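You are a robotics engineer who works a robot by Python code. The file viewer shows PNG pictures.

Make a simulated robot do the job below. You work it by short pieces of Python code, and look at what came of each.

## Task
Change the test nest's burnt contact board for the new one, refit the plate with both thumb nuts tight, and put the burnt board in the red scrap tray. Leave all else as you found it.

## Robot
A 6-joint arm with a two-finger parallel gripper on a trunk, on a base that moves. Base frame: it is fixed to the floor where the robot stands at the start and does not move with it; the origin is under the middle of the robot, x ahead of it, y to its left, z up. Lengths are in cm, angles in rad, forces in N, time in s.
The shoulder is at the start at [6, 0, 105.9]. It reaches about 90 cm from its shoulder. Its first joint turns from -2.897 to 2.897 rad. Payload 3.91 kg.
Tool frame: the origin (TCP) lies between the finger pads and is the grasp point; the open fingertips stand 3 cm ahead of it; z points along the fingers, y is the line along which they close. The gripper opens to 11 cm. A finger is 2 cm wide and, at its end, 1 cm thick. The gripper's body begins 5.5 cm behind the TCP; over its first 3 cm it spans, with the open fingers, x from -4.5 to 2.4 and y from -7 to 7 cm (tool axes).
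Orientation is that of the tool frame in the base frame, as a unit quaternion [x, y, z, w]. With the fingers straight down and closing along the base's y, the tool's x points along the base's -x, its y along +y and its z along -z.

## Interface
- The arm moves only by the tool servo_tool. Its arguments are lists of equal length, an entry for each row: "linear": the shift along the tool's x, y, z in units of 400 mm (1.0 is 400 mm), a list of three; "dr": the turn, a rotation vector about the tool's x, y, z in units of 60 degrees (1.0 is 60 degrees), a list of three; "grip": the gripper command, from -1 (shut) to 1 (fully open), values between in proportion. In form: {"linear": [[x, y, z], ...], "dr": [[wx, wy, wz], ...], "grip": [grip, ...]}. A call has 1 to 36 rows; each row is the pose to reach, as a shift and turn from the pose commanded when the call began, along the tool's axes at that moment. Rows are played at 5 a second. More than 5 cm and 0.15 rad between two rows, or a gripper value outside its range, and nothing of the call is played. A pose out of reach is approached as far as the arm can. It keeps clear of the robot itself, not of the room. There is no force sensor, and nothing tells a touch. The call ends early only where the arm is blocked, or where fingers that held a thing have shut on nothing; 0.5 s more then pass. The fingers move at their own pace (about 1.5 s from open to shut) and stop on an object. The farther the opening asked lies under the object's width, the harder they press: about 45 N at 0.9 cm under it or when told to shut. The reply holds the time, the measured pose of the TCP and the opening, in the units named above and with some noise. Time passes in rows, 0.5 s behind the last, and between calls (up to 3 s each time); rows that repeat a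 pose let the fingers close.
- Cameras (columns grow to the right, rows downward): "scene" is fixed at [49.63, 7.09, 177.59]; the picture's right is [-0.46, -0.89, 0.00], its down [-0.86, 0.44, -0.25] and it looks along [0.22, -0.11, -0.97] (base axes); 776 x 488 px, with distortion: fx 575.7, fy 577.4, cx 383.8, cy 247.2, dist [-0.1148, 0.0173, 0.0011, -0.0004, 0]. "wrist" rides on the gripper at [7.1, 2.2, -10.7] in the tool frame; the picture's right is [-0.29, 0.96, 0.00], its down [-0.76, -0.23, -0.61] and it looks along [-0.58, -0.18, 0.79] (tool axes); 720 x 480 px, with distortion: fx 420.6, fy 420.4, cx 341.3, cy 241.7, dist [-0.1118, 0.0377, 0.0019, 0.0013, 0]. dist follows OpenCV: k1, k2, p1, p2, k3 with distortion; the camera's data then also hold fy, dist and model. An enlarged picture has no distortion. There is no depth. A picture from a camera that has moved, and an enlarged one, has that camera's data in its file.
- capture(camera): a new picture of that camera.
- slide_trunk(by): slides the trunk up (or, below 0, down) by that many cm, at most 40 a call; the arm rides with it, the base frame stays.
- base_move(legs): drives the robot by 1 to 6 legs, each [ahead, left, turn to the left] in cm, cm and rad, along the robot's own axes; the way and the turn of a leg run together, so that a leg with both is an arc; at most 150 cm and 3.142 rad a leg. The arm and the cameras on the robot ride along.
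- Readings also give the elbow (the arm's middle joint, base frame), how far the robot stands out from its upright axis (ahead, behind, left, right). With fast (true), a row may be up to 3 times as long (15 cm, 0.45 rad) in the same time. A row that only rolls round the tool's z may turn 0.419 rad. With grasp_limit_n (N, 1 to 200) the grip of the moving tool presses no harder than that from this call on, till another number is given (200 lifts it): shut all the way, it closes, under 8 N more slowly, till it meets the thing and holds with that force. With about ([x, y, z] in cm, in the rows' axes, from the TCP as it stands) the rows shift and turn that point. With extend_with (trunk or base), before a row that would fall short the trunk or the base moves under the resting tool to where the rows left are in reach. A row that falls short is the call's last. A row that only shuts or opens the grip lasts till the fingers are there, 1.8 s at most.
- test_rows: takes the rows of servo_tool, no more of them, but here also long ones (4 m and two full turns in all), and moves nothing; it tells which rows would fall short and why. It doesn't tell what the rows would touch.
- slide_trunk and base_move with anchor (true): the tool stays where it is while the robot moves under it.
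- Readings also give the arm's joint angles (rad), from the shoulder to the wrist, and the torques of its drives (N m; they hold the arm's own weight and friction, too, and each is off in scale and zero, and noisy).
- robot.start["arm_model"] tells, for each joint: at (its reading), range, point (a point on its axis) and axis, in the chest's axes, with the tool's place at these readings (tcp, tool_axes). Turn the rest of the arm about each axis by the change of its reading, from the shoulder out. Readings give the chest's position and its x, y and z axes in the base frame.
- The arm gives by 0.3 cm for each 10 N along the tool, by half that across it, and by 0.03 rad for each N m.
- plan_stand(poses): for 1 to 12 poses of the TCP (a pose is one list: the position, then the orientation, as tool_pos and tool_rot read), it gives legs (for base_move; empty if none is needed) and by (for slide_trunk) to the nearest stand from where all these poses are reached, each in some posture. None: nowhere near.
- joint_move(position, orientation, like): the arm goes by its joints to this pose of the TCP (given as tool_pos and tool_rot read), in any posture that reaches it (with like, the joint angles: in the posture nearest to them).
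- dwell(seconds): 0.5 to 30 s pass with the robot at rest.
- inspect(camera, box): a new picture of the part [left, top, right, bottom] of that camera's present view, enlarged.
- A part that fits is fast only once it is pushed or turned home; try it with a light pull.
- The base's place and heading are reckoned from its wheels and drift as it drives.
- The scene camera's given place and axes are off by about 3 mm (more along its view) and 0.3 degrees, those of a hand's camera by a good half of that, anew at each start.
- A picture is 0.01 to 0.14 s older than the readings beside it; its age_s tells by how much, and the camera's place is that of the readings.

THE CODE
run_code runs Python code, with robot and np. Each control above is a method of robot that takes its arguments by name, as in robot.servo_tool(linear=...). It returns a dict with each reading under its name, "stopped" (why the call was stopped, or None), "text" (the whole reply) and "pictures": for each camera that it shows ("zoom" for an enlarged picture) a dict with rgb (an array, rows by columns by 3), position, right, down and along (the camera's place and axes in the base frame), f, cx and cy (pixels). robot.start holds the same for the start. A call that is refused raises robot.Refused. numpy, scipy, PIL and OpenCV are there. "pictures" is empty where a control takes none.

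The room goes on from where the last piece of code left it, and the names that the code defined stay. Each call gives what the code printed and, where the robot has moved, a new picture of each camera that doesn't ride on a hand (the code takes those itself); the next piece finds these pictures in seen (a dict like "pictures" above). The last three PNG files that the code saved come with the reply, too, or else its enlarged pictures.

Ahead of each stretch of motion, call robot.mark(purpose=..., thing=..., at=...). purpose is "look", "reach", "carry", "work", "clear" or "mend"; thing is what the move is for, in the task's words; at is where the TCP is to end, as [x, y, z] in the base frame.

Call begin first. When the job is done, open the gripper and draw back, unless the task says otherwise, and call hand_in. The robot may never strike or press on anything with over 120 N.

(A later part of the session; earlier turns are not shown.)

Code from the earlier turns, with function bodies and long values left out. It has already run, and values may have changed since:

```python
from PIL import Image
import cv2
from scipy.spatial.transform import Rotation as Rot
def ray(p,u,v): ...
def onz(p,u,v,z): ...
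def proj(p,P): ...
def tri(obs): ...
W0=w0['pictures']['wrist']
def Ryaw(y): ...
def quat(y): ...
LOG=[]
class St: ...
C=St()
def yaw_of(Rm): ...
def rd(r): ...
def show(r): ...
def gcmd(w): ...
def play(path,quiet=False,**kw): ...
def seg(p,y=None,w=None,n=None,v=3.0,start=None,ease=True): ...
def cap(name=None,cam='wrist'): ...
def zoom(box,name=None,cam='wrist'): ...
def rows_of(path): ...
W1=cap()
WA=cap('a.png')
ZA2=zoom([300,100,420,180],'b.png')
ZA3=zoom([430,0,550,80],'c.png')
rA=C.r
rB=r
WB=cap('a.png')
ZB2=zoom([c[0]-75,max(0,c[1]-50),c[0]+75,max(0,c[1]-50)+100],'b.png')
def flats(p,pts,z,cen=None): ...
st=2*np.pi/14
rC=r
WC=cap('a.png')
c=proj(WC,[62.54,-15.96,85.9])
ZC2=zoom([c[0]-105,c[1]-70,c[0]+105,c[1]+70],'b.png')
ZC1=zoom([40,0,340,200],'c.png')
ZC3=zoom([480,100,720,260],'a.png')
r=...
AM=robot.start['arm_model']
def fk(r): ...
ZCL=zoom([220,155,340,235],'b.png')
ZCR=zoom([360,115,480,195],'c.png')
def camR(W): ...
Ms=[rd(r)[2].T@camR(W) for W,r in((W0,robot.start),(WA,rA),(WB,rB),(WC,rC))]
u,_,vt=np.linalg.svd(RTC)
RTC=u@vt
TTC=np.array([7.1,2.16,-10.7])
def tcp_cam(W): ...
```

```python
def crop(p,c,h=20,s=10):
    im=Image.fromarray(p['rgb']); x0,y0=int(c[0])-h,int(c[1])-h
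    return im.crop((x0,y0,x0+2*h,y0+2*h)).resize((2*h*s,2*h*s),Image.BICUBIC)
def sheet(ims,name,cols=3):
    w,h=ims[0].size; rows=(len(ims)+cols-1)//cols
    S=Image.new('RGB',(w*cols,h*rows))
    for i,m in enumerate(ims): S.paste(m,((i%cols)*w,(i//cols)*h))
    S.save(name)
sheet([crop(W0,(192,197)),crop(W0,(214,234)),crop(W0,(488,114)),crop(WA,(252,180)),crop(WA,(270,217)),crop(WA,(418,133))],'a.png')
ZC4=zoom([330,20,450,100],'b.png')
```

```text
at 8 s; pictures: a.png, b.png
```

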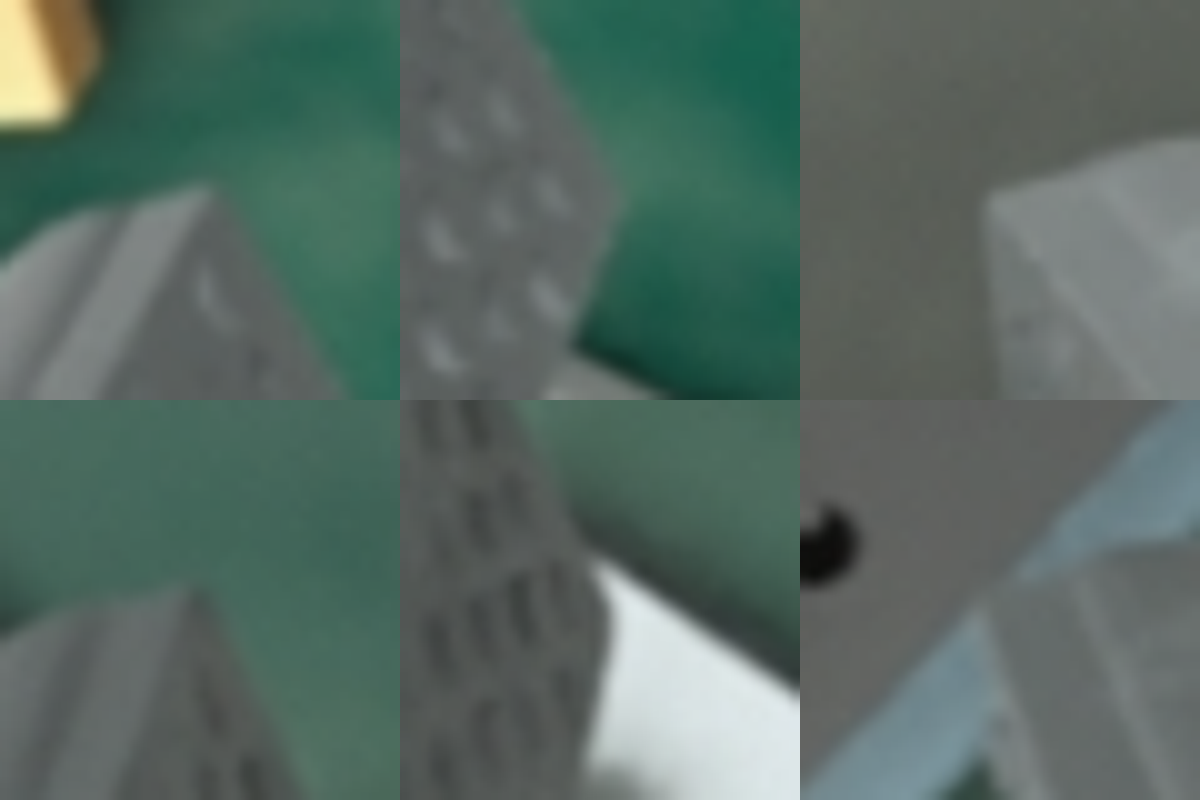

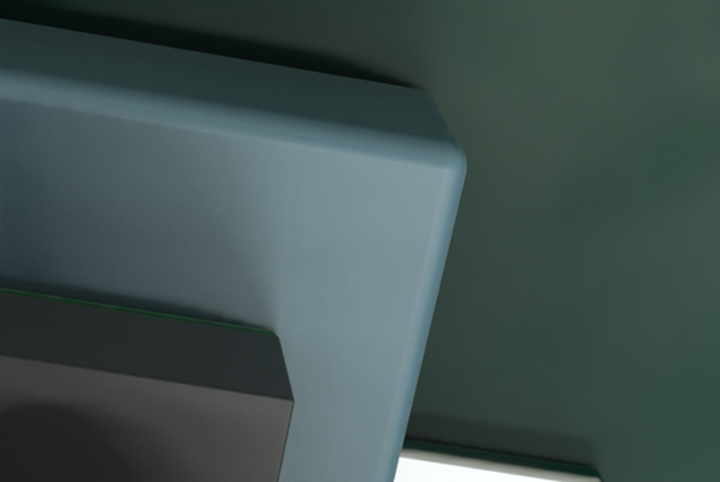

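```python
from scipy.optimize import least_squares
def nrm(p,u,v):
    o,d=ray(p,u,v); M=np.c_[p['right'],p['down'],p['along']]; c=np.linalg.solve(M,d); return c[:2]/c[2]
def fk2(r):
    p,Rm=fk(r); p=p-[11.29,-0.05,105.88]; A=np.array(r['chest axes']).T
    u,_,vt=np.linalg.svd(A@Rm)
    return A@p+np.array(r['chest position']),u@vt
def best_pose(W,r):
    p1,R1=tcp_cam(W); p2,_,R2=rd(r); p3,R3=fk2(r)
    return (p1+p2)/2,Rot.from_matrix([R1,R2,R3]).mean().as_matrix()
FING=[(10.99,[nrm(W0,192.7,194.9),nrm(W0,216,233.5),nrm(W0,485.7,113.3)]),
      (6.02,[nrm(WA,251.3,178.1),nrm(WA,270.8,217.5),nrm(WA,414.5,132)]),
      (4.31,[nrm(ZCL,321,108),nrm(ZCL,434,357),nrm(ZCR,188,149)])]
VIEWS={'A':(WA,rA),'B':(WB,rB),'C':(WC,rC)}
OBS=[('A','sR',ZA2,372,263),('A','sL',ZA3,336,50),('A','ph',ZA2,593.5,168),('A','pNR',ZA2,97,148),('A','pFR',ZA2,475,429),('A','pFL',ZA3,569,106),('A','tN',ZA2,35,316),('A','tF',ZA2,190,424),
('B','sR',ZB2,353,283),('B','ph',ZB2,417,24),('B','pNR',ZB2,190,413),('B','pFR',ZB2,605,234),('B','tN',ZB2,396,460),('B','tF',ZB2,554,395),
('C','sR',ZC2,351,226),('C','ph',ZC2,231,46),('C','pNR',ZC2,409,356),('C','tF',ZC2,666,48),('C','sL',ZC1,206,303),('C','pFL',ZC1,144,125),('C','pNL',ZC1,199,387),('C','pFR',ZC4,294,401)]
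def model(x):
    cx,cy,th,hs,zs,pl,pw,zp,pa,pb,ta,tb,zt,oa,ob,oth=x
    a=np.array([np.sin(th),-np.cos(th),0]);b=np.array([np.cos(th),np.sin(th),0]);c=np.array([cx,cy,0]);Z=np.array([0,0,1.])
    f=lambda u,v,z:c+a*u+b*v+Z*z
    g=lambda u,v,z:f(u+oa-oth*v,v+ob+oth*u,z)
    return dict(sR=f(hs,0,zs),sL=f(-hs,0,zs),ph=g(pa,pb,zp),pNR=g(pl,-pw,zp),pFR=g(pl,pw,zp),pNL=g(-pl,-pw,zp),pFL=g(-pl,pw,zp),tN=f(ta,-tb,zt),tF=f(ta,tb,zt))
def res(x):
    M=model(x[:16]); t=TTC+x[16:19]; Rc=Rot.from_rotvec(x[19:22]).as_matrix()@RTC; hw,e,zt=x[22:25]
    out=list(x[13:15]/0.04)+[x[15]/0.008]+list(x[16:19]/0.18)+list(x[19:22]/0.003)+[(hw-1)/0.1,(e-0.03)/0.06,(zt-3)/0.06]
    P={}
    for i,(k,(W,r)) in enumerate(VIEWS.items()):
        d=x[25+6*i:31+6*i]; p,Rm=best_pose(W,r); P[k]=(p+d[:3],Rot.from_rotvec(d[3:]).as_matrix()@Rm)
        out+=list(d[:3]/0.06)+list(d[3:]/0.0012)
    for k,n,xy in OBSN:
        p,Rm=P[k]; c=Rc.T@(Rm.T@(M[n]-p)-t); out+=list((c[:2]/c[2]-xy)/0.0006)
    for w,L in FING:
        for q,xy in zip([(hw,-w/2-e,zt),(-hw,-w/2-e,zt),(hw,w/2+e,zt)],L):
            c=Rc.T@(np.array(q)-t); out+=list((c[:2]/c[2]-xy)/0.002)
    return np.array(out)
OBSN=[(k,n,nrm(p,u,v)) for k,n,p,u,v in OBS]
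x0=np.r_[63.9,-11.6,-0.29,4.55,85.8,5.7,2.4,84.6,2.9,1.4,9,1.1,81.1,0,0,0,np.zeros(6),1,0,3,np.zeros(6*len(VIEWS))]
sol=least_squares(res,x0); sd=np.sqrt(np.diag(np.linalg.inv(sol.jac.T@sol.jac)))
for n,a,b in zip('cx cy th hs zs pl pw zp pa pb ta tb zt oa ob oth dx dy dz rx ry rz hw e ztip'.split(),sol.x,sd): print(n,round(a,4),round(b,4))
print(sol.x[25:].reshape(-1,6)); print(np.round(sol.fun,1))
print(model(sol.x[:16]))
```

```text
cx 63.9351 0.0402
cy -11.6871 0.0428
th -0.2883 0.0025
hs 4.563 0.0308
zs 85.3772 0.1209
pl 5.7361 0.0389
pw 2.4628 0.0169
zp 84.0208 0.1286
pa 2.8728 0.0214
pb 1.4766 0.0128
ta 9.0814 0.0635
tb 1.1431 0.0108
zt 80.4251 0.1587
oa 0.0081 0.0068
ob -0.0041 0.0069
oth 0.0002 0.0011
dx 0.0702 0.0532
dy 0.1285 0.0308
dz -0.0718 0.0909
rx -0.0004 0.0014
ry 0.0009 0.0022
rz 0.0003 0.0022
hw 0.9589 0.0143
e 0.0665 0.0223
ztip 3.0079 0.0575
[[-0.029  -0.0513 -0.0211 -0.0001  0.0005 -0.0004]
 [ 0.0149  0.0292  0.033   0.0002 -0.0002  0.0003]
 [ 0.014   0.0221 -0.0119 -0.0003  0.0002 -0.    ]]
[ 0.2 -0.1  0.   0.4  0.7 -0.4 -0.1  0.3  0.1 -0.4  0.6  0.1 -0.5 -0.9
 -0.4 -0.1  0.4 -0.3  0.2  0.5  0.5  0.2 -0.1  0.3  0.2  0.4 -0.2 -0.2
  0.2 -0.   0.7  0.7  0.7 -0.5 -0.4  0.2  0.   0.  -0.3  0.4 -1.   0.2
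  0.5 -0.8 -0.4 -0.3  0.1  0.1 -0.3 -0.9  0.1  0.8 -0.1  0.7 -0.5  0.
  0.8 -0.7 -0.1 -0.5  0.5  0.  -1.1  0.3  0.8  1.2  0.8  0.5 -0.7  0.5
 -0.  -0.7 -0.2 -1.1  0.5  0.3 -0.5 -0.1  0.5 -0.   0.4 -0.3  0.6  1.3
  0.4  0.2 -0.1 -0.7 -0.4 -0.8 -0.7  0.1]
{'sR': array([ 62.6378, -16.0618,  85.3772]), 'sL': array([65.2324, -7.3123, 85.3772]), 'ph': array([ 64.5285, -14.8677,  84.0208]), 'pNR': array([ 59.9379, -16.4936,  84.0208]), 'pFR': array([ 64.6605, -17.8931,  84.0208]), 'pNL': array([63.1974, -5.4943, 84.0208]), 'pFL': array([67.92  , -6.8937, 84.0208]), 'tN': array([ 60.2574, -20.0688,  80.4251]), 'tF': array([ 62.4491, -20.7187,  80.4251])}
at 8 s; pictures: none, as the robot has not moved
```

```python
NEST=model(sol.x[:16]); TT=TTC+sol.x[16:19]; RT=Rot.from_rotvec(sol.x[19:22]).as_matrix()@RTC
def at_pose(W,p,Rm):
    V=dict(W); M=Rm@RT; V['position']=p+Rm@TT; V['right'],V['down'],V['along']=M[:,0],M[:,1],M[:,2]; return V
def in_tool(W): return at_pose(W,np.zeros(3),np.eye(3))
POSE={}
for i,(k,(W,r)) in enumerate(VIEWS.items()):
    d=sol.x[25+6*i:31+6*i]; p,Rm=best_pose(W,r); POSE[k]=(p+d[:3],Rot.from_rotvec(d[3:]).as_matrix()@Rm)
fA=lambda W:at_pose(W,*POSE['A']);fB=lambda W:at_pose(W,*POSE['B']);fC=lambda W:at_pose(W,*POSE['C'])
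def zat(p,u,v,xy):
    o,d=ray(p,u,v); t=((np.array(xy[:2])-o[:2])@d[:2])/(d[:2]@d[:2]); return o+t*d
print('nut hole',tri([(fA(ZA2),372,261),(fB(ZB2),352.5,280.5),(fC(ZC2),351,224.5)]))
v=onz(fC(ZC2),367,123,85.4);print(v,zat(fC(ZC2),364,95,v))
print('plate bottom',zat(fC(ZC4),278,334,NEST['pFR']),zat(fC(ZC4),277,331,NEST['pFR']))
print('pin tip',zat(fB(ZB2),414,7,NEST['ph']))
print('left nut',flats(fC(ZC1),[(157,232),(192,228),(230,241),(262,266),(283,298),(286,331),(275,355),(251,369),(219,368),(184,357),(152,333),(131,302),(130,272),(137,250)],85.4))
path=seg([62.65,-16.08,87.25],n=3)+[(np.array([62.65,-16.08,87.25]),C.y,1.4)]
r=play(path)
WD=cap('a.png'); ZD=zoom([250,110,460,250],'b.png')
```

```text
nut hole (array([ 62.6299, -16.0595,  85.3181]), [0.001, 0.006, 0.005])
[ 63.8865 -16.4223  85.4   ] [ 63.8894 -16.3958  84.5128]
plate bottom [ 64.6605 -17.893   82.3917] [ 64.6601 -17.8909  82.3087]
pin tip [ 64.5354 -14.8711  83.4719]
left nut (array([65.242 , -7.3698]), np.float64(1.308147454609198), array([  12.4347,  -14.8612,  -41.9073,  -68.168 ,  -94.2587, -121.2413,
       -146.0985, -172.1587,  161.5999,  134.0736,  106.8772,   81.4498,
         57.0635,   36.5233]), np.float64(0.8366423292554314), np.float64(0.13871784998388603))
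t 9.7 pos [ 62.58 -16.13  87.2 ] err [-0.07 -0.05 -0.05] yaw -2.991 err -0.002 z [-0.004  -0.0003 -1.    ] w 2.32 stop None
   q [0.342, 0.838, 0.0, 1.466, -0.003, 0.841, 2.653] tau [0.85, -19.67, 0.22, -5.49, 0.04, 0.03, -0.2]
at 10 s; pictures: scene, a.png, b.png
```

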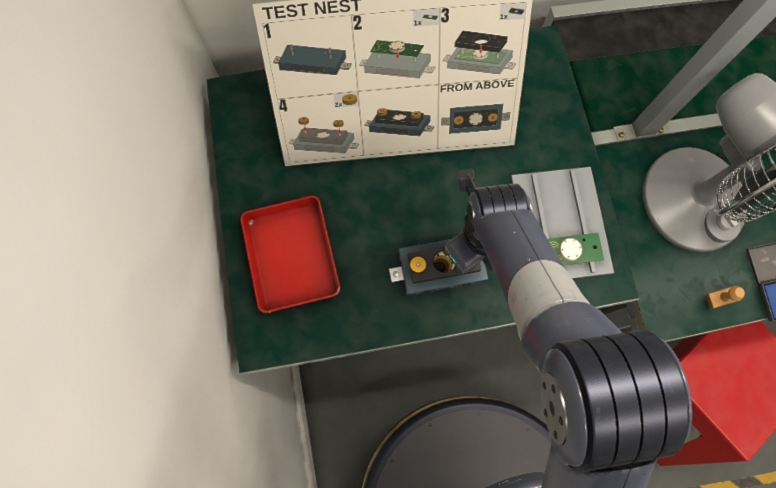

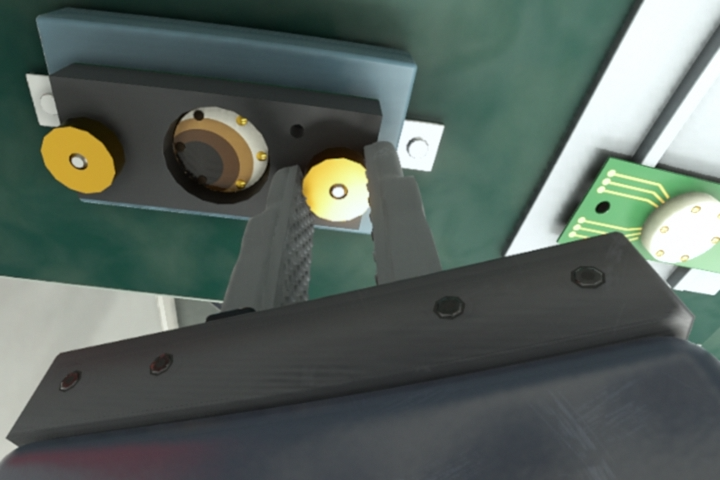

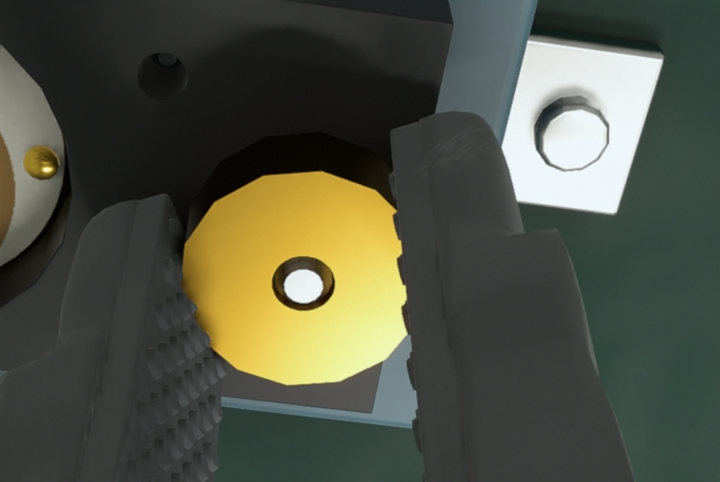

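```python
def pnp(obs,W,r,sp=0.15,sr=0.0015,verbose=True):
    p0,R0_=best_pose(W,r); N=[(NEST[n] if isinstance(n,str) else np.array(n),nrm(p,u,v)) for n,p,u,v in obs]
    def f(d):
        Rm=Rot.from_rotvec(d[3:]).as_matrix()@R0_; out=list(d[:3]/sp)+list(d[3:]/sr)
        for P,xy in N:
            c=RT.T@(Rm.T@(P-p0-d[:3])-TT); out+=list((c[:2]/c[2]-xy)/0.0007)
        return out
    s=least_squares(f,np.zeros(6)); p=p0+s.x[:3]; Rm=Rot.from_rotvec(s.x[3:]).as_matrix()@R0_
    if verbose: print('pnp',p,'vs cmd',p-C.p,'yaw',round(yaw_of(Rm),4),'z',Rm[:,2],'res',np.round(s.fun,1))
    return p,Rm
p,Rm=pnp([('sR',ZD,303,286),('ph',ZD,163,76),('pNR',ZD,372,412),('tF',ZD,663,56),('tN',ZD,617,214),('pFL',WD,49.5,77),('sL',WD,78,161.5)],WD,C.r)
print('stud in tool',Rm.T@(NEST['sR']-p))
robot.mark(purpose='work',thing='right thumb nut',at=[62.65,-16.08,87.4])
r=play(seg(C.p+[0,0,0.1],y=-2.989+12*st,n=15),fast=True)
WE=cap('a.png'); ZE=zoom([250,110,460,250],'b.png')
```

```text
pnp [ 62.628  -16.0481  87.3383] vs cmd [-0.022   0.0319  0.0883] yaw -2.9925 z [-0.0035  0.0012 -1.    ] res [ 0.   0.5  0.5  1.  -0.9 -0.5  0.3 -0.5  0.3  1.3 -0.3  0.8  0.3 -0.3
 -1.5 -1.5  0.6 -2.7 -0.1  2.7]
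stud in tool [0.0141 0.0184 1.961 ]
t 13.1 pos [ 62.6  -16.23  87.33] err [-0.05 -0.15 -0.02] yaw 2.401 err 0.004 z [-0.0011  0.0026 -1.    ] w 2.32 stop None
   q [0.346, 0.833, 0.0, 1.471, 0.002, 0.836, -2.745] tau [1.85, -19.87, 0.22, -5.02, -0.23, 0.08, -0.14]
at 13 s; pictures: scene, a.png, b.png
```

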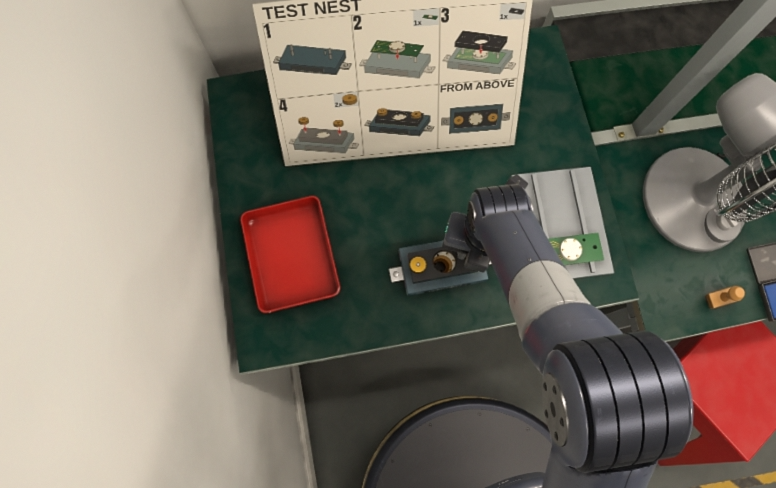

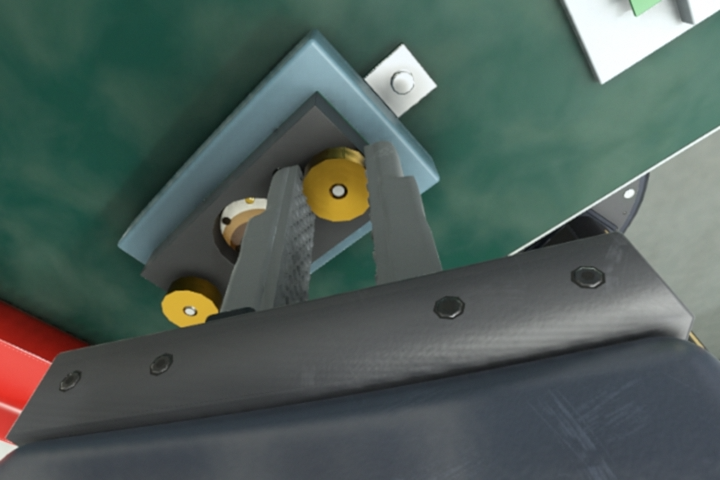

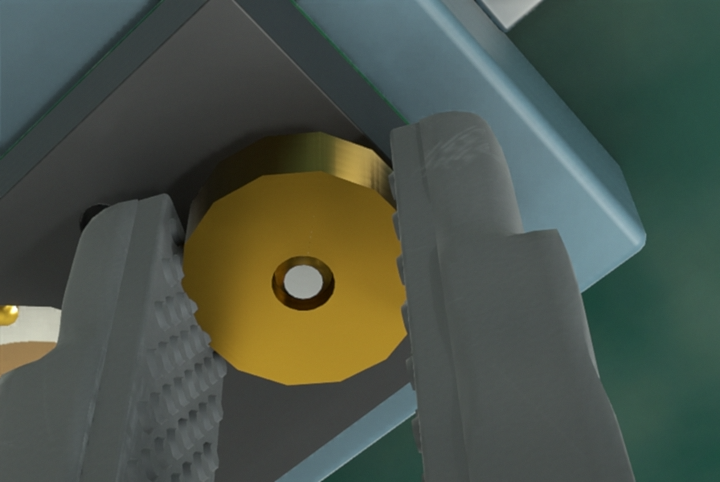

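```python
def stud_px(Z,c=(303,283),R=34):
    im=Z['rgb'].astype(float); x0,y0=int(c[0])-R,int(c[1])-R
    sub=im[y0:y0+2*R,x0:x0+2*R]; b=cv2.GaussianBlur(sub[:,:,2],(0,0),1)
    yy,xx=np.mgrid[:2*R,:2*R]; inside=((xx+x0-c[0])/30)**2+((yy+y0-c[1])/26)**2<1
    m=((b>0.5*(b[inside].max()+np.percentile(b[inside],20)))&inside).astype(np.uint8)
    n,l,s,ce=cv2.connectedComponentsWithStats(m)
    if n<2: return None
    k=1+np.argmax(s[1:,4]); return ce[k]+[x0,y0],s[k,4],s[k,1]+s[k,3]+y0
def axis_z(Z,u,v): return zat(in_tool(Z),u,v,[0,0])
for Z in (ZD,ZE):
    o=stud_px(Z); print(o,axis_z(Z,*o[0]))
def prof(total,mx=0.44):
    T=abs(total); n=max(2,int(np.ceil(T/mx+0.9)))
    inc=np.ones(n); inc[0]=0.6; inc[-1]=0.5
    s=np.cumsum(inc)/inc.sum(); return s
def turn(p0,p1,y0,y1,w):
    p0=np.array(p0,float);p1=np.array(p1,float)
    return [(p0+(p1-p0)*s,y0+(y1-y0)*s,w) for s in prof(y1-y0)]
PITCH=0.1
def unscrew_cycle(xy,z0,turned,ya,yb,pull=0.15):
    zs=z0+PITCH*turned/(2*np.pi); ze=zs+PITCH*(yb-ya)/(2*np.pi)
    A=np.r_[xy,zs];B=np.r_[xy,ze+pull]
    path=[(C.p,C.y,3.7)]+turn(C.p,A,C.y,ya,3.7)+[(A,ya,3.7),(A,ya,1.4)]+turn(A,B,ya,yb,1.4)
    r=play(path,fast=True)
    return turned+yb-ya
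XR=np.array([62.66,-16.08]); TR=12*st
print(robot.test_rows(**rows_of([(C.p,2.56,1.4),(C.p,0,1.4),(C.p,-2,1.4),(C.p,-3.274,1.4)]))['text'])
TR=unscrew_cycle(XR,87.25,TR,-2.989,2.56)
ZE=zoom([250,110,460,250],'b.png'); o=stud_px(ZE); print(TR/6.283,o,axis_z(ZE,*o[0]))
```

```text
(array([303.0566, 285.6721]), np.int32(1043), np.int32(303)) [-0.0033  0.0104  1.9899]
(array([302.8525, 281.4186]), np.int32(1044), np.int32(299)) [-0.0025  0.008   2.0767]
every row is in reach
t 20.4 pos [ 62.55 -16.1   87.47] err [-0.11  -0.02  -0.104] yaw 2.558 err -0.002 z [-0.0044 -0.0008 -1.    ] w 2.39 stop None
   q [0.344, 0.831, 0.0, 1.47, -0.002, 0.841, -2.901] tau [-0.17, -22.43, 0.22, -7.01, 0.32, 0.26, -0.13]
1.7403449635769426 (array([304.5044, 279.5462]), np.int32(1029), np.int32(297)) [-0.0077  0.0243  2.1154]
at 20 s; pictures: scene, b.png
```

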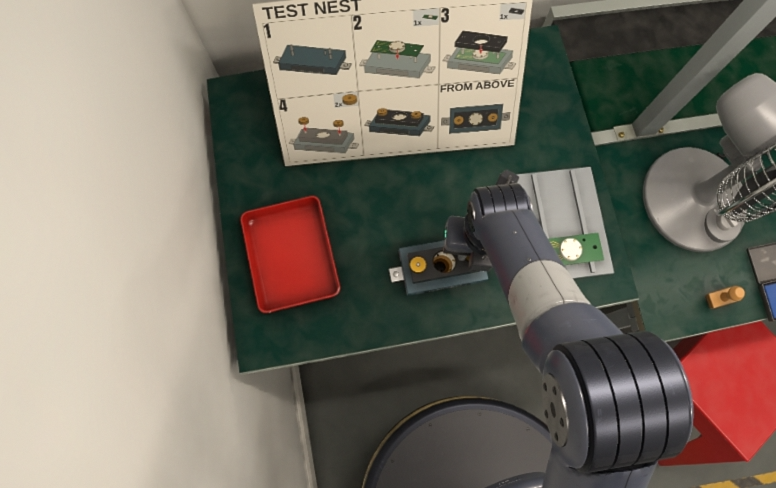

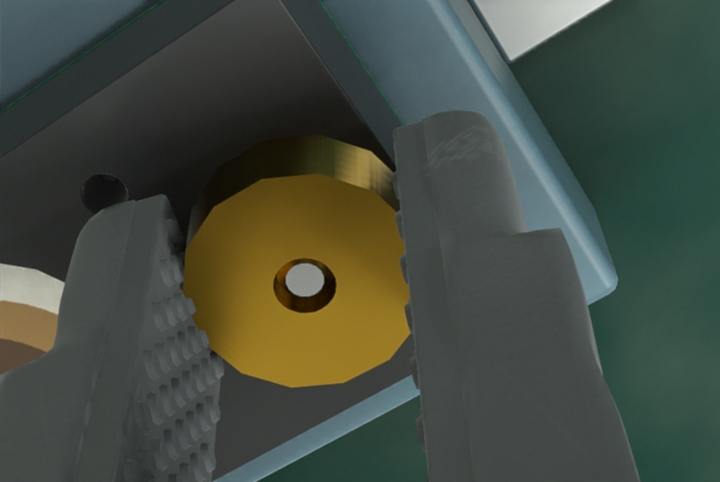

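```python
ims=[]
def status():
    Z=zoom([250,110,460,250]); o=stud_px(Z); ims.append(Image.fromarray(Z['rgb']))
    tau=C.r['joint torques']; dz=fk2(C.r)[0][2]-C.p[2]
    print('   stud',None if o is None else (o[0],o[1],o[2]),'fk dz %.3f'%dz,'tau sum %.2f'%(tau[1]+tau[3]))
    return tau[1]+tau[3],dz,Z
status()
for i in range(3):
    TR=unscrew_cycle(XR,87.25,TR,2.56-13*st,2.56); print('turns',TR/6.283)
    ts,dz,Z=status()
    if ts>-27.8 or C.r['stopped']: break
sheet(ims,'a.png',2)
```

```text
stud (array([304.4956, 279.5463]), np.int32(1027), np.int32(297)) fk dz 0.001 tau sum -29.44
t 28.1 pos [ 62.5  -16.23  87.69] err [-0.16   -0.15    0.0231] yaw 2.563 err 0.003 z [-0.0013  0.0025 -1.    ] w 2.39 stop None
   q [0.346, 0.829, 0.0, 1.468, 0.003, 0.848, -2.909] tau [1.57, -21.12, 0.2, -7.46, -0.23, -0.35, -0.2]
turns 2.6689437788987247
   stud (array([302.5643, 269.4486]), np.int32(778), np.int32(283)) fk dz 0.065 tau sum -28.58
t 35.5 pos [ 62.51 -16.24  87.72] err [-0.15   -0.16   -0.0397] yaw 2.559 err -0.001 z [ 0.0025  0.0013 -1.    ] w 2.42 stop None
   q [0.346, 0.827, 0.0, 1.471, 0.003, 0.843, -2.908] tau [1.86, -21.57, 0.28, -6.36, -0.36, 0.04, -0.16]
turns 3.5975425942205073
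   stud (array([303.1305, 269.6451]), np.int32(789), np.int32(284)) fk dz -0.012 tau sum -27.93
t 43.1 pos [ 62.62 -16.29  87.87] err [-0.04   -0.21    0.0174] yaw 2.568 err 0.008 z [ 0.0006  0.0019 -1.    ] w 2.33 stop None
   q [0.347, 0.822, 0.0, 1.468, 0.005, 0.852, -2.916] tau [2.29, -19.48, 0.13, -6.49, -0.37, -0.17, -0.18]
turns 4.52614140954229
   stud (array([301.4363, 263.5541]), np.int32(314), np.int32(271)) fk dz 0.222 tau sum -25.97
at 43 s; pictures: scene, a.png
```

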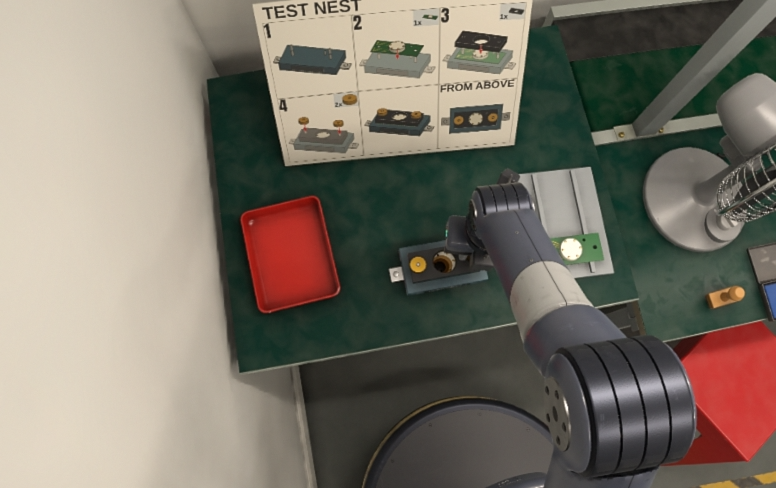

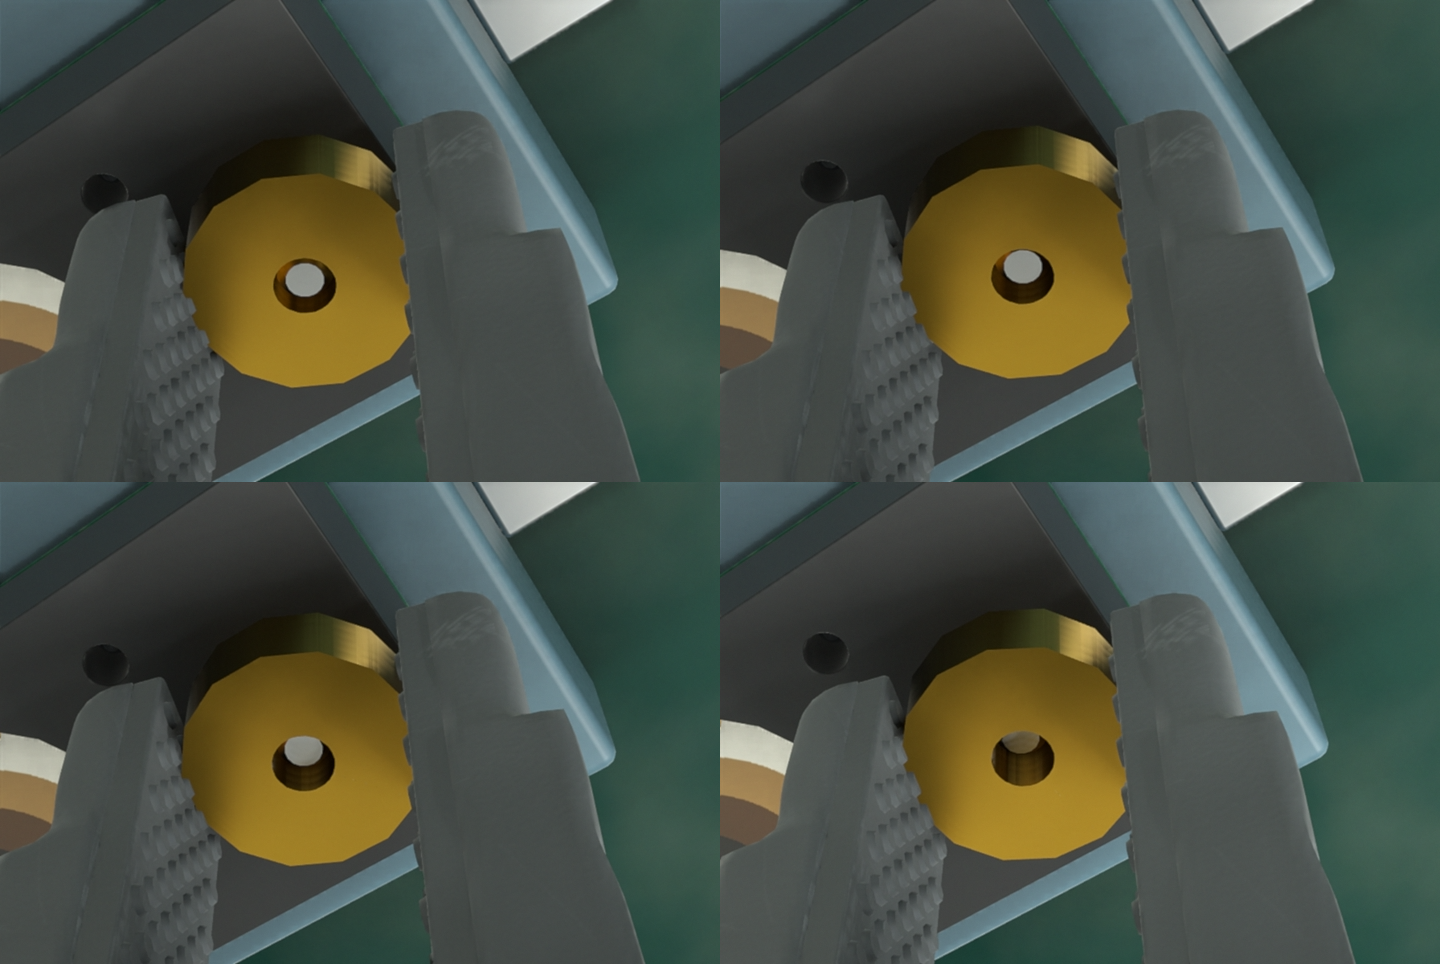

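```python
for l in LOG: print(l[0],fk2(l[3])[0]-l[0],l[3]['chest position'],l[3]['chest axes'][0])
ims=[]
r=play(seg(C.p+[0,-0.04,0.25],n=1))
status(); sheet(ims,'a.png',1)
```

```text
[ 60.5 -14.5  96.5] [ 0.0535 -0.096   0.1802] [11.48, -0.13, 106.0] [1.0, 0.0009, -0.0007]
[ 62.  -15.4  93.3] [-0.0091  0.0529  0.1207] [11.48, -0.13, 106.0] [1.0, 0.0009, -0.0008]
[ 62.54 -15.96  90.3 ] [-0.0812 -0.1542  0.1174] [11.49, -0.14, 106.0] [1.0, 0.0009, -0.0009]
[ 62.65 -16.08  87.25] [-0.0313 -0.1033  0.0997] [11.5, -0.14, 106.0] [1.0, 0.0009, -0.0009]
[ 62.65 -16.08  87.35] [-0.0765 -0.1909  0.1259] [11.52, -0.13, 106.01] [1.0, 0.001, -0.0011]
[ 62.66  -16.08   87.574] [-0.0879 -0.1901  0.0007] [11.53, -0.17, 106.0] [1.0, 0.0009, -0.0012]
[ 62.66   -16.08    87.6669] [-0.1362 -0.1679  0.065 ] [11.5, -0.13, 106.0] [1.0, 0.0009, -0.001]
[ 62.66   -16.08    87.7597] [-0.1147 -0.1642 -0.0117] [11.52, -0.13, 106.0] [1.0, 0.001, -0.0012]
[ 62.66   -16.08    87.8526] [-0.0978 -0.1905  0.2215] [11.5, -0.12, 106.0] [1.0, 0.0009, -0.0009]
t 43.6 pos [ 62.56 -16.23  88.2 ] err [-0.1    -0.11    0.0974] yaw 2.566 err 0.006 z [ 0.0025  0.0013 -1.    ] w 2.33 stop None
   q [0.347, 0.819, 0.0, 1.471, 0.003, 0.852, -2.913] tau [1.71, -19.97, 0.17, -5.54, -0.35, -0.04, -0.15]
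   stud (array([303.6678, 301.5268]), np.int32(298), np.int32(309)) fk dz 0.039 tau sum -25.51
at 44 s; pictures: scene, a.png
```

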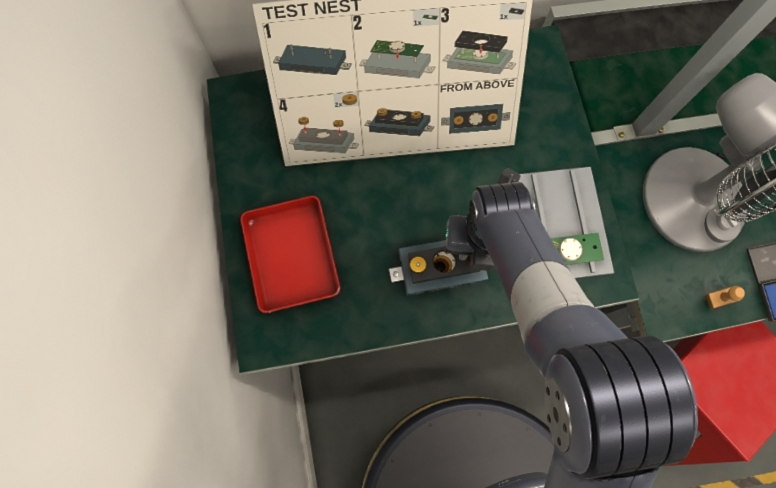

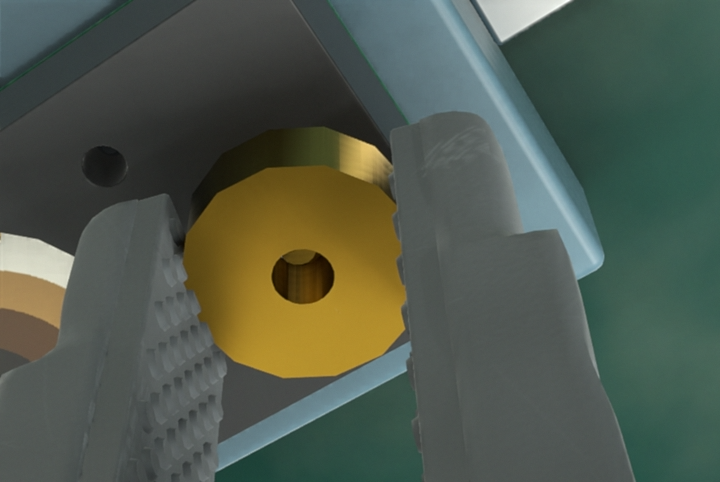

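```python
TH=sol.x[2]; NC=np.array([sol.x[0],sol.x[1]]); NA=np.array([np.sin(TH),-np.cos(TH)]); NB=np.array([np.cos(TH),np.sin(TH)])
def nest(a,b,z): return np.r_[NC+a*NA+b*NB,z]
def bez(p0,p1,y0,y1,w0,w1,h0,h1,v=3.0,wy=0.36,n=None):
    # leaves p0 upward and reaches p1 downward
    p0=np.array(p0,float);p1=np.array(p1,float); c0=p0+[0,0,h0];c1=p1+[0,0,h1]
    t=np.linspace(0,1,200)[:,None]; P=(1-t)**3*p0+3*t*(1-t)**2*c0+3*t*t*(1-t)*c1+t**3*p1
    L=np.r_[0,np.cumsum(np.linalg.norm(np.diff(P,axis=0),axis=1))]
    if n is None: n=int(max(3,np.ceil(L[-1]/v*1.25),np.ceil(abs(y1-y0)/wy*1.2)))
    out=[]
    for u in np.arange(1,n+1)/n:
        s=0.6*u+0.4*(3*u*u-2*u**3); k=min(199,np.searchsorted(L,s*L[-1]))
        out.append((P[k] if u<1 else p1,y0+(y1-y0)*s,w0+(w1-w0)*min(1,u*1.5)))
    return out
SPR=nest(9.5,7.5,83.48); YSP=2.56-6*st
robot.mark(purpose='carry',thing='right thumb nut',at=[float(a) for a in SPR])
up=C.p+[0,0,1.5]
path=seg(up,n=3)+bez(up,SPR+[0,0,2.5],C.y,YSP,1.4,1.4,1.5,5)+[(SPR+[0,0,h],YSP,1.4) for h in (1.2,0.4,0)]
r=play(path,fast=True)
WF=cap('a.png'); ZF=zoom([250,110,460,250],'b.png')
```

```text
t 47.0 pos [ 68.24 -22.99  83.49] err [-0.1848 -0.0627  0.01  ] yaw -0.128 err 0.005 z [-0.002   0.0001 -1.    ] w 2.33 stop None
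   q [0.424, 1.063, 0.0, 1.136, 0.0, 0.942, -0.297] tau [0.66, -23.23, 0.44, -5.49, 0.02, -0.03, -0.19]
at 47 s; pictures: scene, a.png, b.png
```

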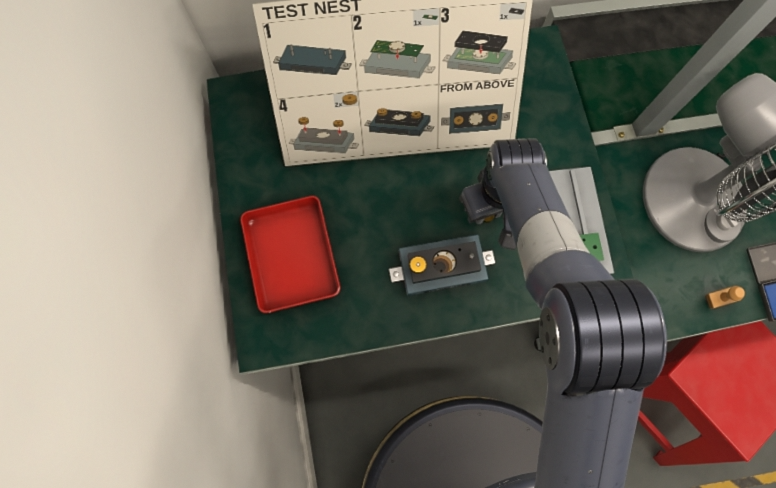

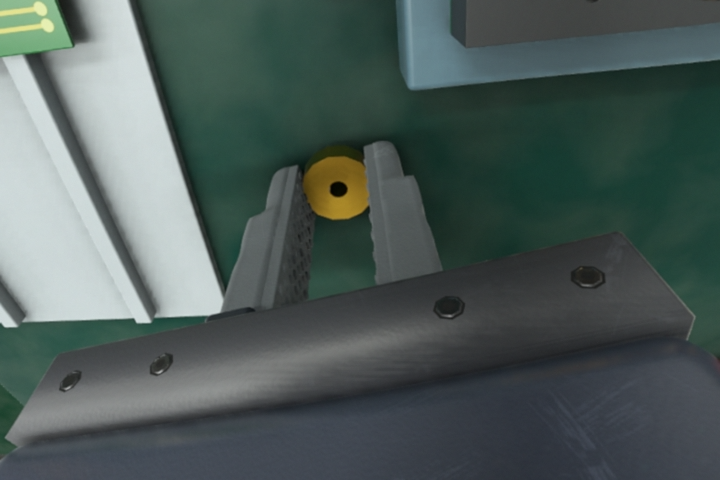

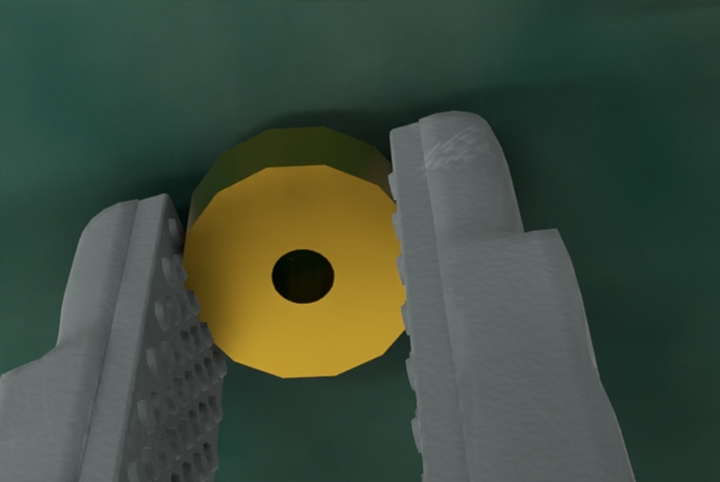

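```python
rF=C.r
def projN(p,P):
    q=P-p['position']; d=q@p['along']; x=q@p['right']/d; y=q@p['down']/d
    if p.get('dist') is not None:
        k1,k2,p1,p2,k3=p['dist']; r2=x*x+y*y; f=1+k1*r2+k2*r2*r2
        x,y=x*f+2*p1*x*y+p2*(r2+2*x*x), y*f+p1*(r2+2*y*y)+2*p2*x*y
    return (p['cx']+p['f']*x).astype(np.float32),(p['cy']+p.get('fy',p['f'])*y).astype(np.float32)
def ortho(p,a0,a1,b0,b1,z,res=0.05):
    a,b=np.meshgrid(np.arange(a0,a1,res),np.arange(b1,b0,-res))
    P=np.dstack([NC[0]+a*NA[0]+b*NB[0],NC[1]+a*NA[1]+b*NB[1],np.full_like(a,z)])
    return cv2.remap(p['rgb'],*projN(p,P),cv2.INTER_LINEAR)
VF=at_pose(WF,*best_pose(WF,rF))
sheet([Image.fromarray(ortho(V,-10,30,-12,18,80.1,0.08)) for V in (fA(WA),fB(WB),fC(WC),VF)],'a.png',2)
def hp(im):
    g=np.log(im[:,:,1].astype(float)+5); return (cv2.GaussianBlur(g,(0,0),2)-cv2.GaussianBlur(g,(0,0),12))[5:-5,5:-5]
for nm,V1,V2,box in [('AB',fA(WA),fB(WB),(2,9,7,14)),('BC',fB(WB),fC(WC),(11,14,1,5)),('CF',fC(WC),VF,(9,14,2,5.5)),('BF',fB(WB),VF,(0,6,6,12))]:
    zs=np.arange(79.3,81,0.05); sc=[np.corrcoef(hp(ortho(V1,*box,z)).ravel(),hp(ortho(V2,*box,z)).ravel())[0,1] for z in zs]
    print(nm,zs[np.argmax(sc)],max(sc))
print(proj(VF,NEST['pFR']))
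```

```text
AB 79.3 0.033485930132654426
BC 79.3 0.06407876452463432
CF 79.79999999999997 0.1945483784425909
BF 80.09999999999995 0.16183345391552864
[469.8303  49.7947]
at 47 s; pictures: a.png
```

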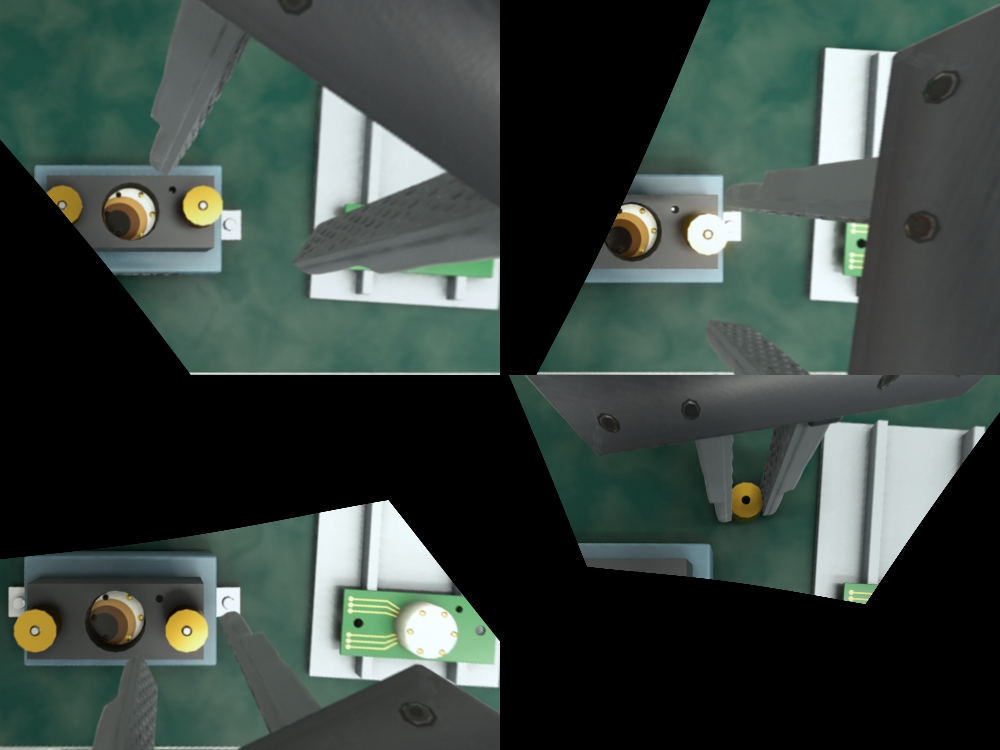

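```python
def hp(im):
    g=np.log(im.astype(float).sum(2)+5); return (cv2.GaussianBlur(g,(0,0),5)-cv2.GaussianBlur(g,(0,0),25))[10:-10,10:-10]
for nm,V1,V2,box in [('AB',fA(WA),fB(WB),(-2,6,-11,-5)),('AB2',fA(WA),fB(WB),(8,13,5,11)),('BF',fB(WB),VF,(2.5,6.5,5,10)),('AF',fA(WA),VF,(-3,2,5,11))]:
    zs=np.arange(79.3,81,0.05); sc=[np.corrcoef(hp(ortho(V1,*box,z)).ravel(),hp(ortho(V2,*box,z)).ravel())[0,1] for z in zs]
    print(nm,zs[np.argmax(sc)],max(sc))
print('rack NL',tri([(fA(WA),210,171),(fB(WB),340,255),(fC(ZC3),26,379)]))
for z in (79.8,80,80.2):
    o=[]
    for V in (fA(WA),fB(WB),fC(WC)):
        g=ortho(V,2.5,4,-13,-10.5,z,0.02).astype(float)[:,:,0].mean(1); o.append(-10.5-0.02*np.argmax(np.convolve(np.diff(g),np.ones(5),'same')))
    print(z,o)
print('board FL',tri([(fC(ZC3),294,110),(VF,73,45)]))
```

```text
AB 79.3 0.14968061730968998
AB2 79.99999999999996 0.9654003404231788
BF 80.9999999999999 0.19750265457537236
AF 79.89999999999996 0.9805680290321956
rack NL (array([ 54.3333, -23.9669,  80.548 ]), [0.039, 0.018, 0.027])
79.8 [np.float64(-10.5), np.float64(-11.9), np.float64(-11.96)]
80 [np.float64(-10.5), np.float64(-11.78), np.float64(-11.78)]
80.2 [np.float64(-10.5), np.float64(-11.68), np.float64(-11.6)]
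board FL (array([ 60.3721, -28.1003,  81.3124]), [0.02, 0.02])
at 47 s; pictures: none, as the robot has not moved
```

```python
SPR[2]=83.32
r=play([(SPR,YSP,1.4)])
XL=NEST['sL'][:2]+[0.0,-0.03]
YL=0.139+st/2-np.pi/2-4*st
robot.mark(purpose='clear',thing='right thumb nut',at=[float(a) for a in SPR+[0,0,2]])
r=play([(SPR,YSP,3.8),(SPR,YSP,3.8),(SPR+[0,0,0.7],YSP,3.8),(SPR+[0,0,2.2],YSP,3.8)])
WG=cap(); ZG=zoom([250,90,460,230],'c.png'); rG=r
robot.mark(purpose='reach',thing='left thumb nut',at=[float(XL[0]),float(XL[1]),87.25])
r=play(bez(C.p,np.r_[XL,89.6],C.y,YL,3.8,3.8,7,1.5),fast=True); rH=r
WH=cap('a.png'); ZH=zoom([250,90,460,230],'b.png')
```

```text
t 47.4 pos [ 68.39 -22.95  83.38] err [-0.0348 -0.0227  0.06  ] yaw -0.126 err 0.007 z [-0.002   0.0001 -1.    ] w 2.33 stop None
   q [0.424, 1.065, 0.0, 1.136, 0.0, 0.941, -0.297] tau [0.42, -23.11, 0.27, -5.74, 0.03, -0.01, -0.13]
t 49.0 pos [ 68.43 -22.93  85.61] err [ 0.0052 -0.0027  0.09  ] yaw -0.132 err 0.001 z [-0.0021 -0.0019 -1.    ] w 3.83 stop None
   q [0.422, 1.026, 0.0, 1.134, -0.002, 0.983, -0.286] tau [0.53, -21.73, 0.22, -6.32, -0.03, 0.09, -0.13]
t 51.5 pos [65.21 -7.43 89.68] err [-0.0224 -0.0877  0.08  ] yaw -3.006 err -0.003 z [-0.0023  0.0039 -1.    ] w 3.83 stop None
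   q [0.157, 0.794, 0.0, 1.45, 0.005, 0.897, 2.845] tau [0.57, -18.66, 0.26, -6.09, 0.06, 0.09, -0.21]
at 51 s; pictures: scene, c.png, a.png, b.png
```

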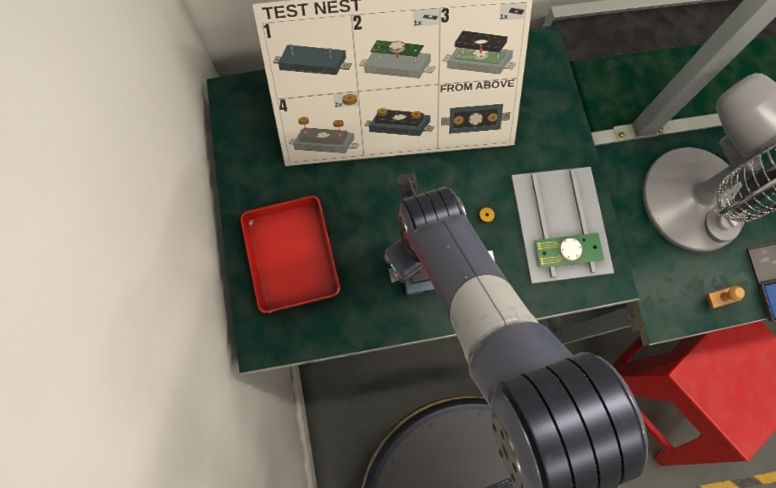

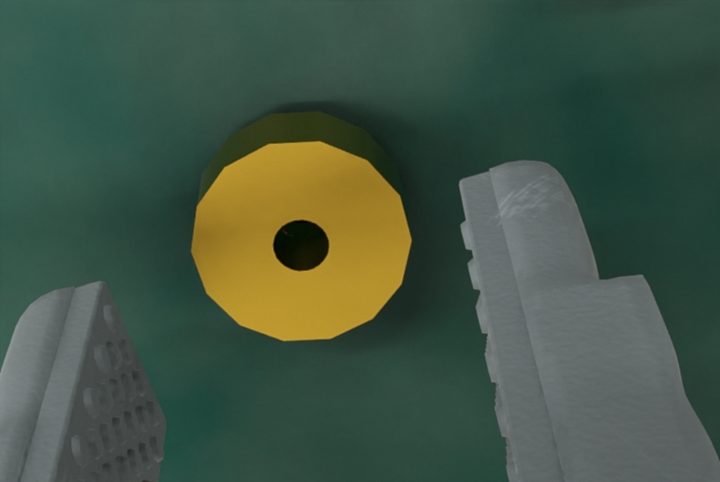

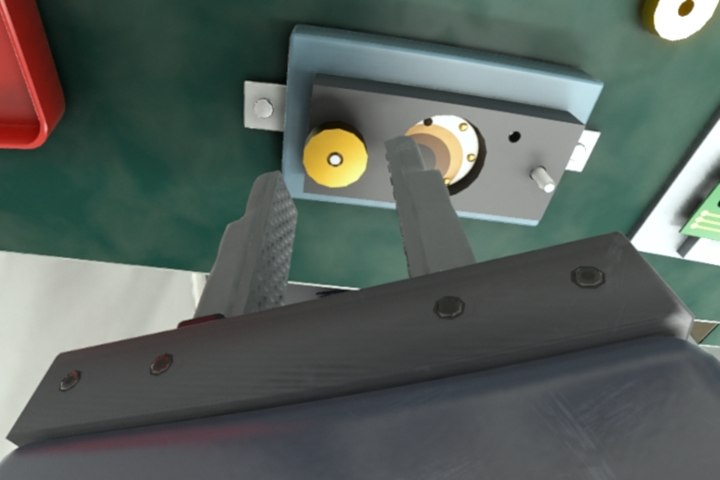

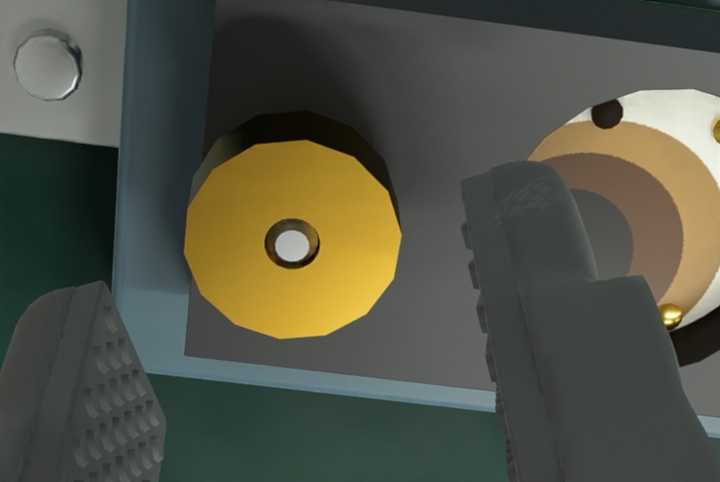

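```python
ZH2=zoom([490,115,610,225],'a.png'); ZH3=zoom([225,60,345,140],'b.png')
print('stud in tool',onz(in_tool(ZH),292,245.5,89.69-85.38))
print('nutR in tool',axis_z(ZG,301.5,245))
print(flats(in_tool(ZG),[(271,143),(321,142),(366,161),(399,196),(412,240),(402,285),(373,320),(331,340),(284,341),(239,325),(206,293),(191,250),(197,205),(226,167)],4.33))
print(flats(in_tool(ZH),[(257,144),(307,140),(353,157),(388,191),(402,234),(394,279),(368,315),(327,335),(281,339),(235,324),(201,294),(184,252),(187,208),(213,170)],4.37))
```

```text
stud in tool [ 0.1328 -0.0963  4.31  ]
nutR in tool [ 0.0065 -0.0202  4.5235]
(array([ 0.0795, -0.0005]), np.float64(1.2981877354995113), array([   2.2787,   27.032 ,   51.8245,   77.5245,  103.2511,  129.6442,
        155.3159, -179.0682, -153.3702, -126.9845, -101.1228,  -75.0368,
        -49.4468,  -23.7228]), np.float64(0.9878645749666488), np.float64(0.022588809015364347))
(array([ 0.1171, -0.0935]), np.float64(1.2877239574337087), array([  -0.6522,   24.5646,   49.5685,   75.6261,  101.06  ,  127.5239,
        152.9268,  178.2769, -156.1519, -129.2259, -103.5903,  -77.4863,
        -52.4178,  -27.2635]), np.float64(0.9928440959473274), np.float64(-0.021498566775705545))
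at 51 s; pictures: a.png, b.png
```

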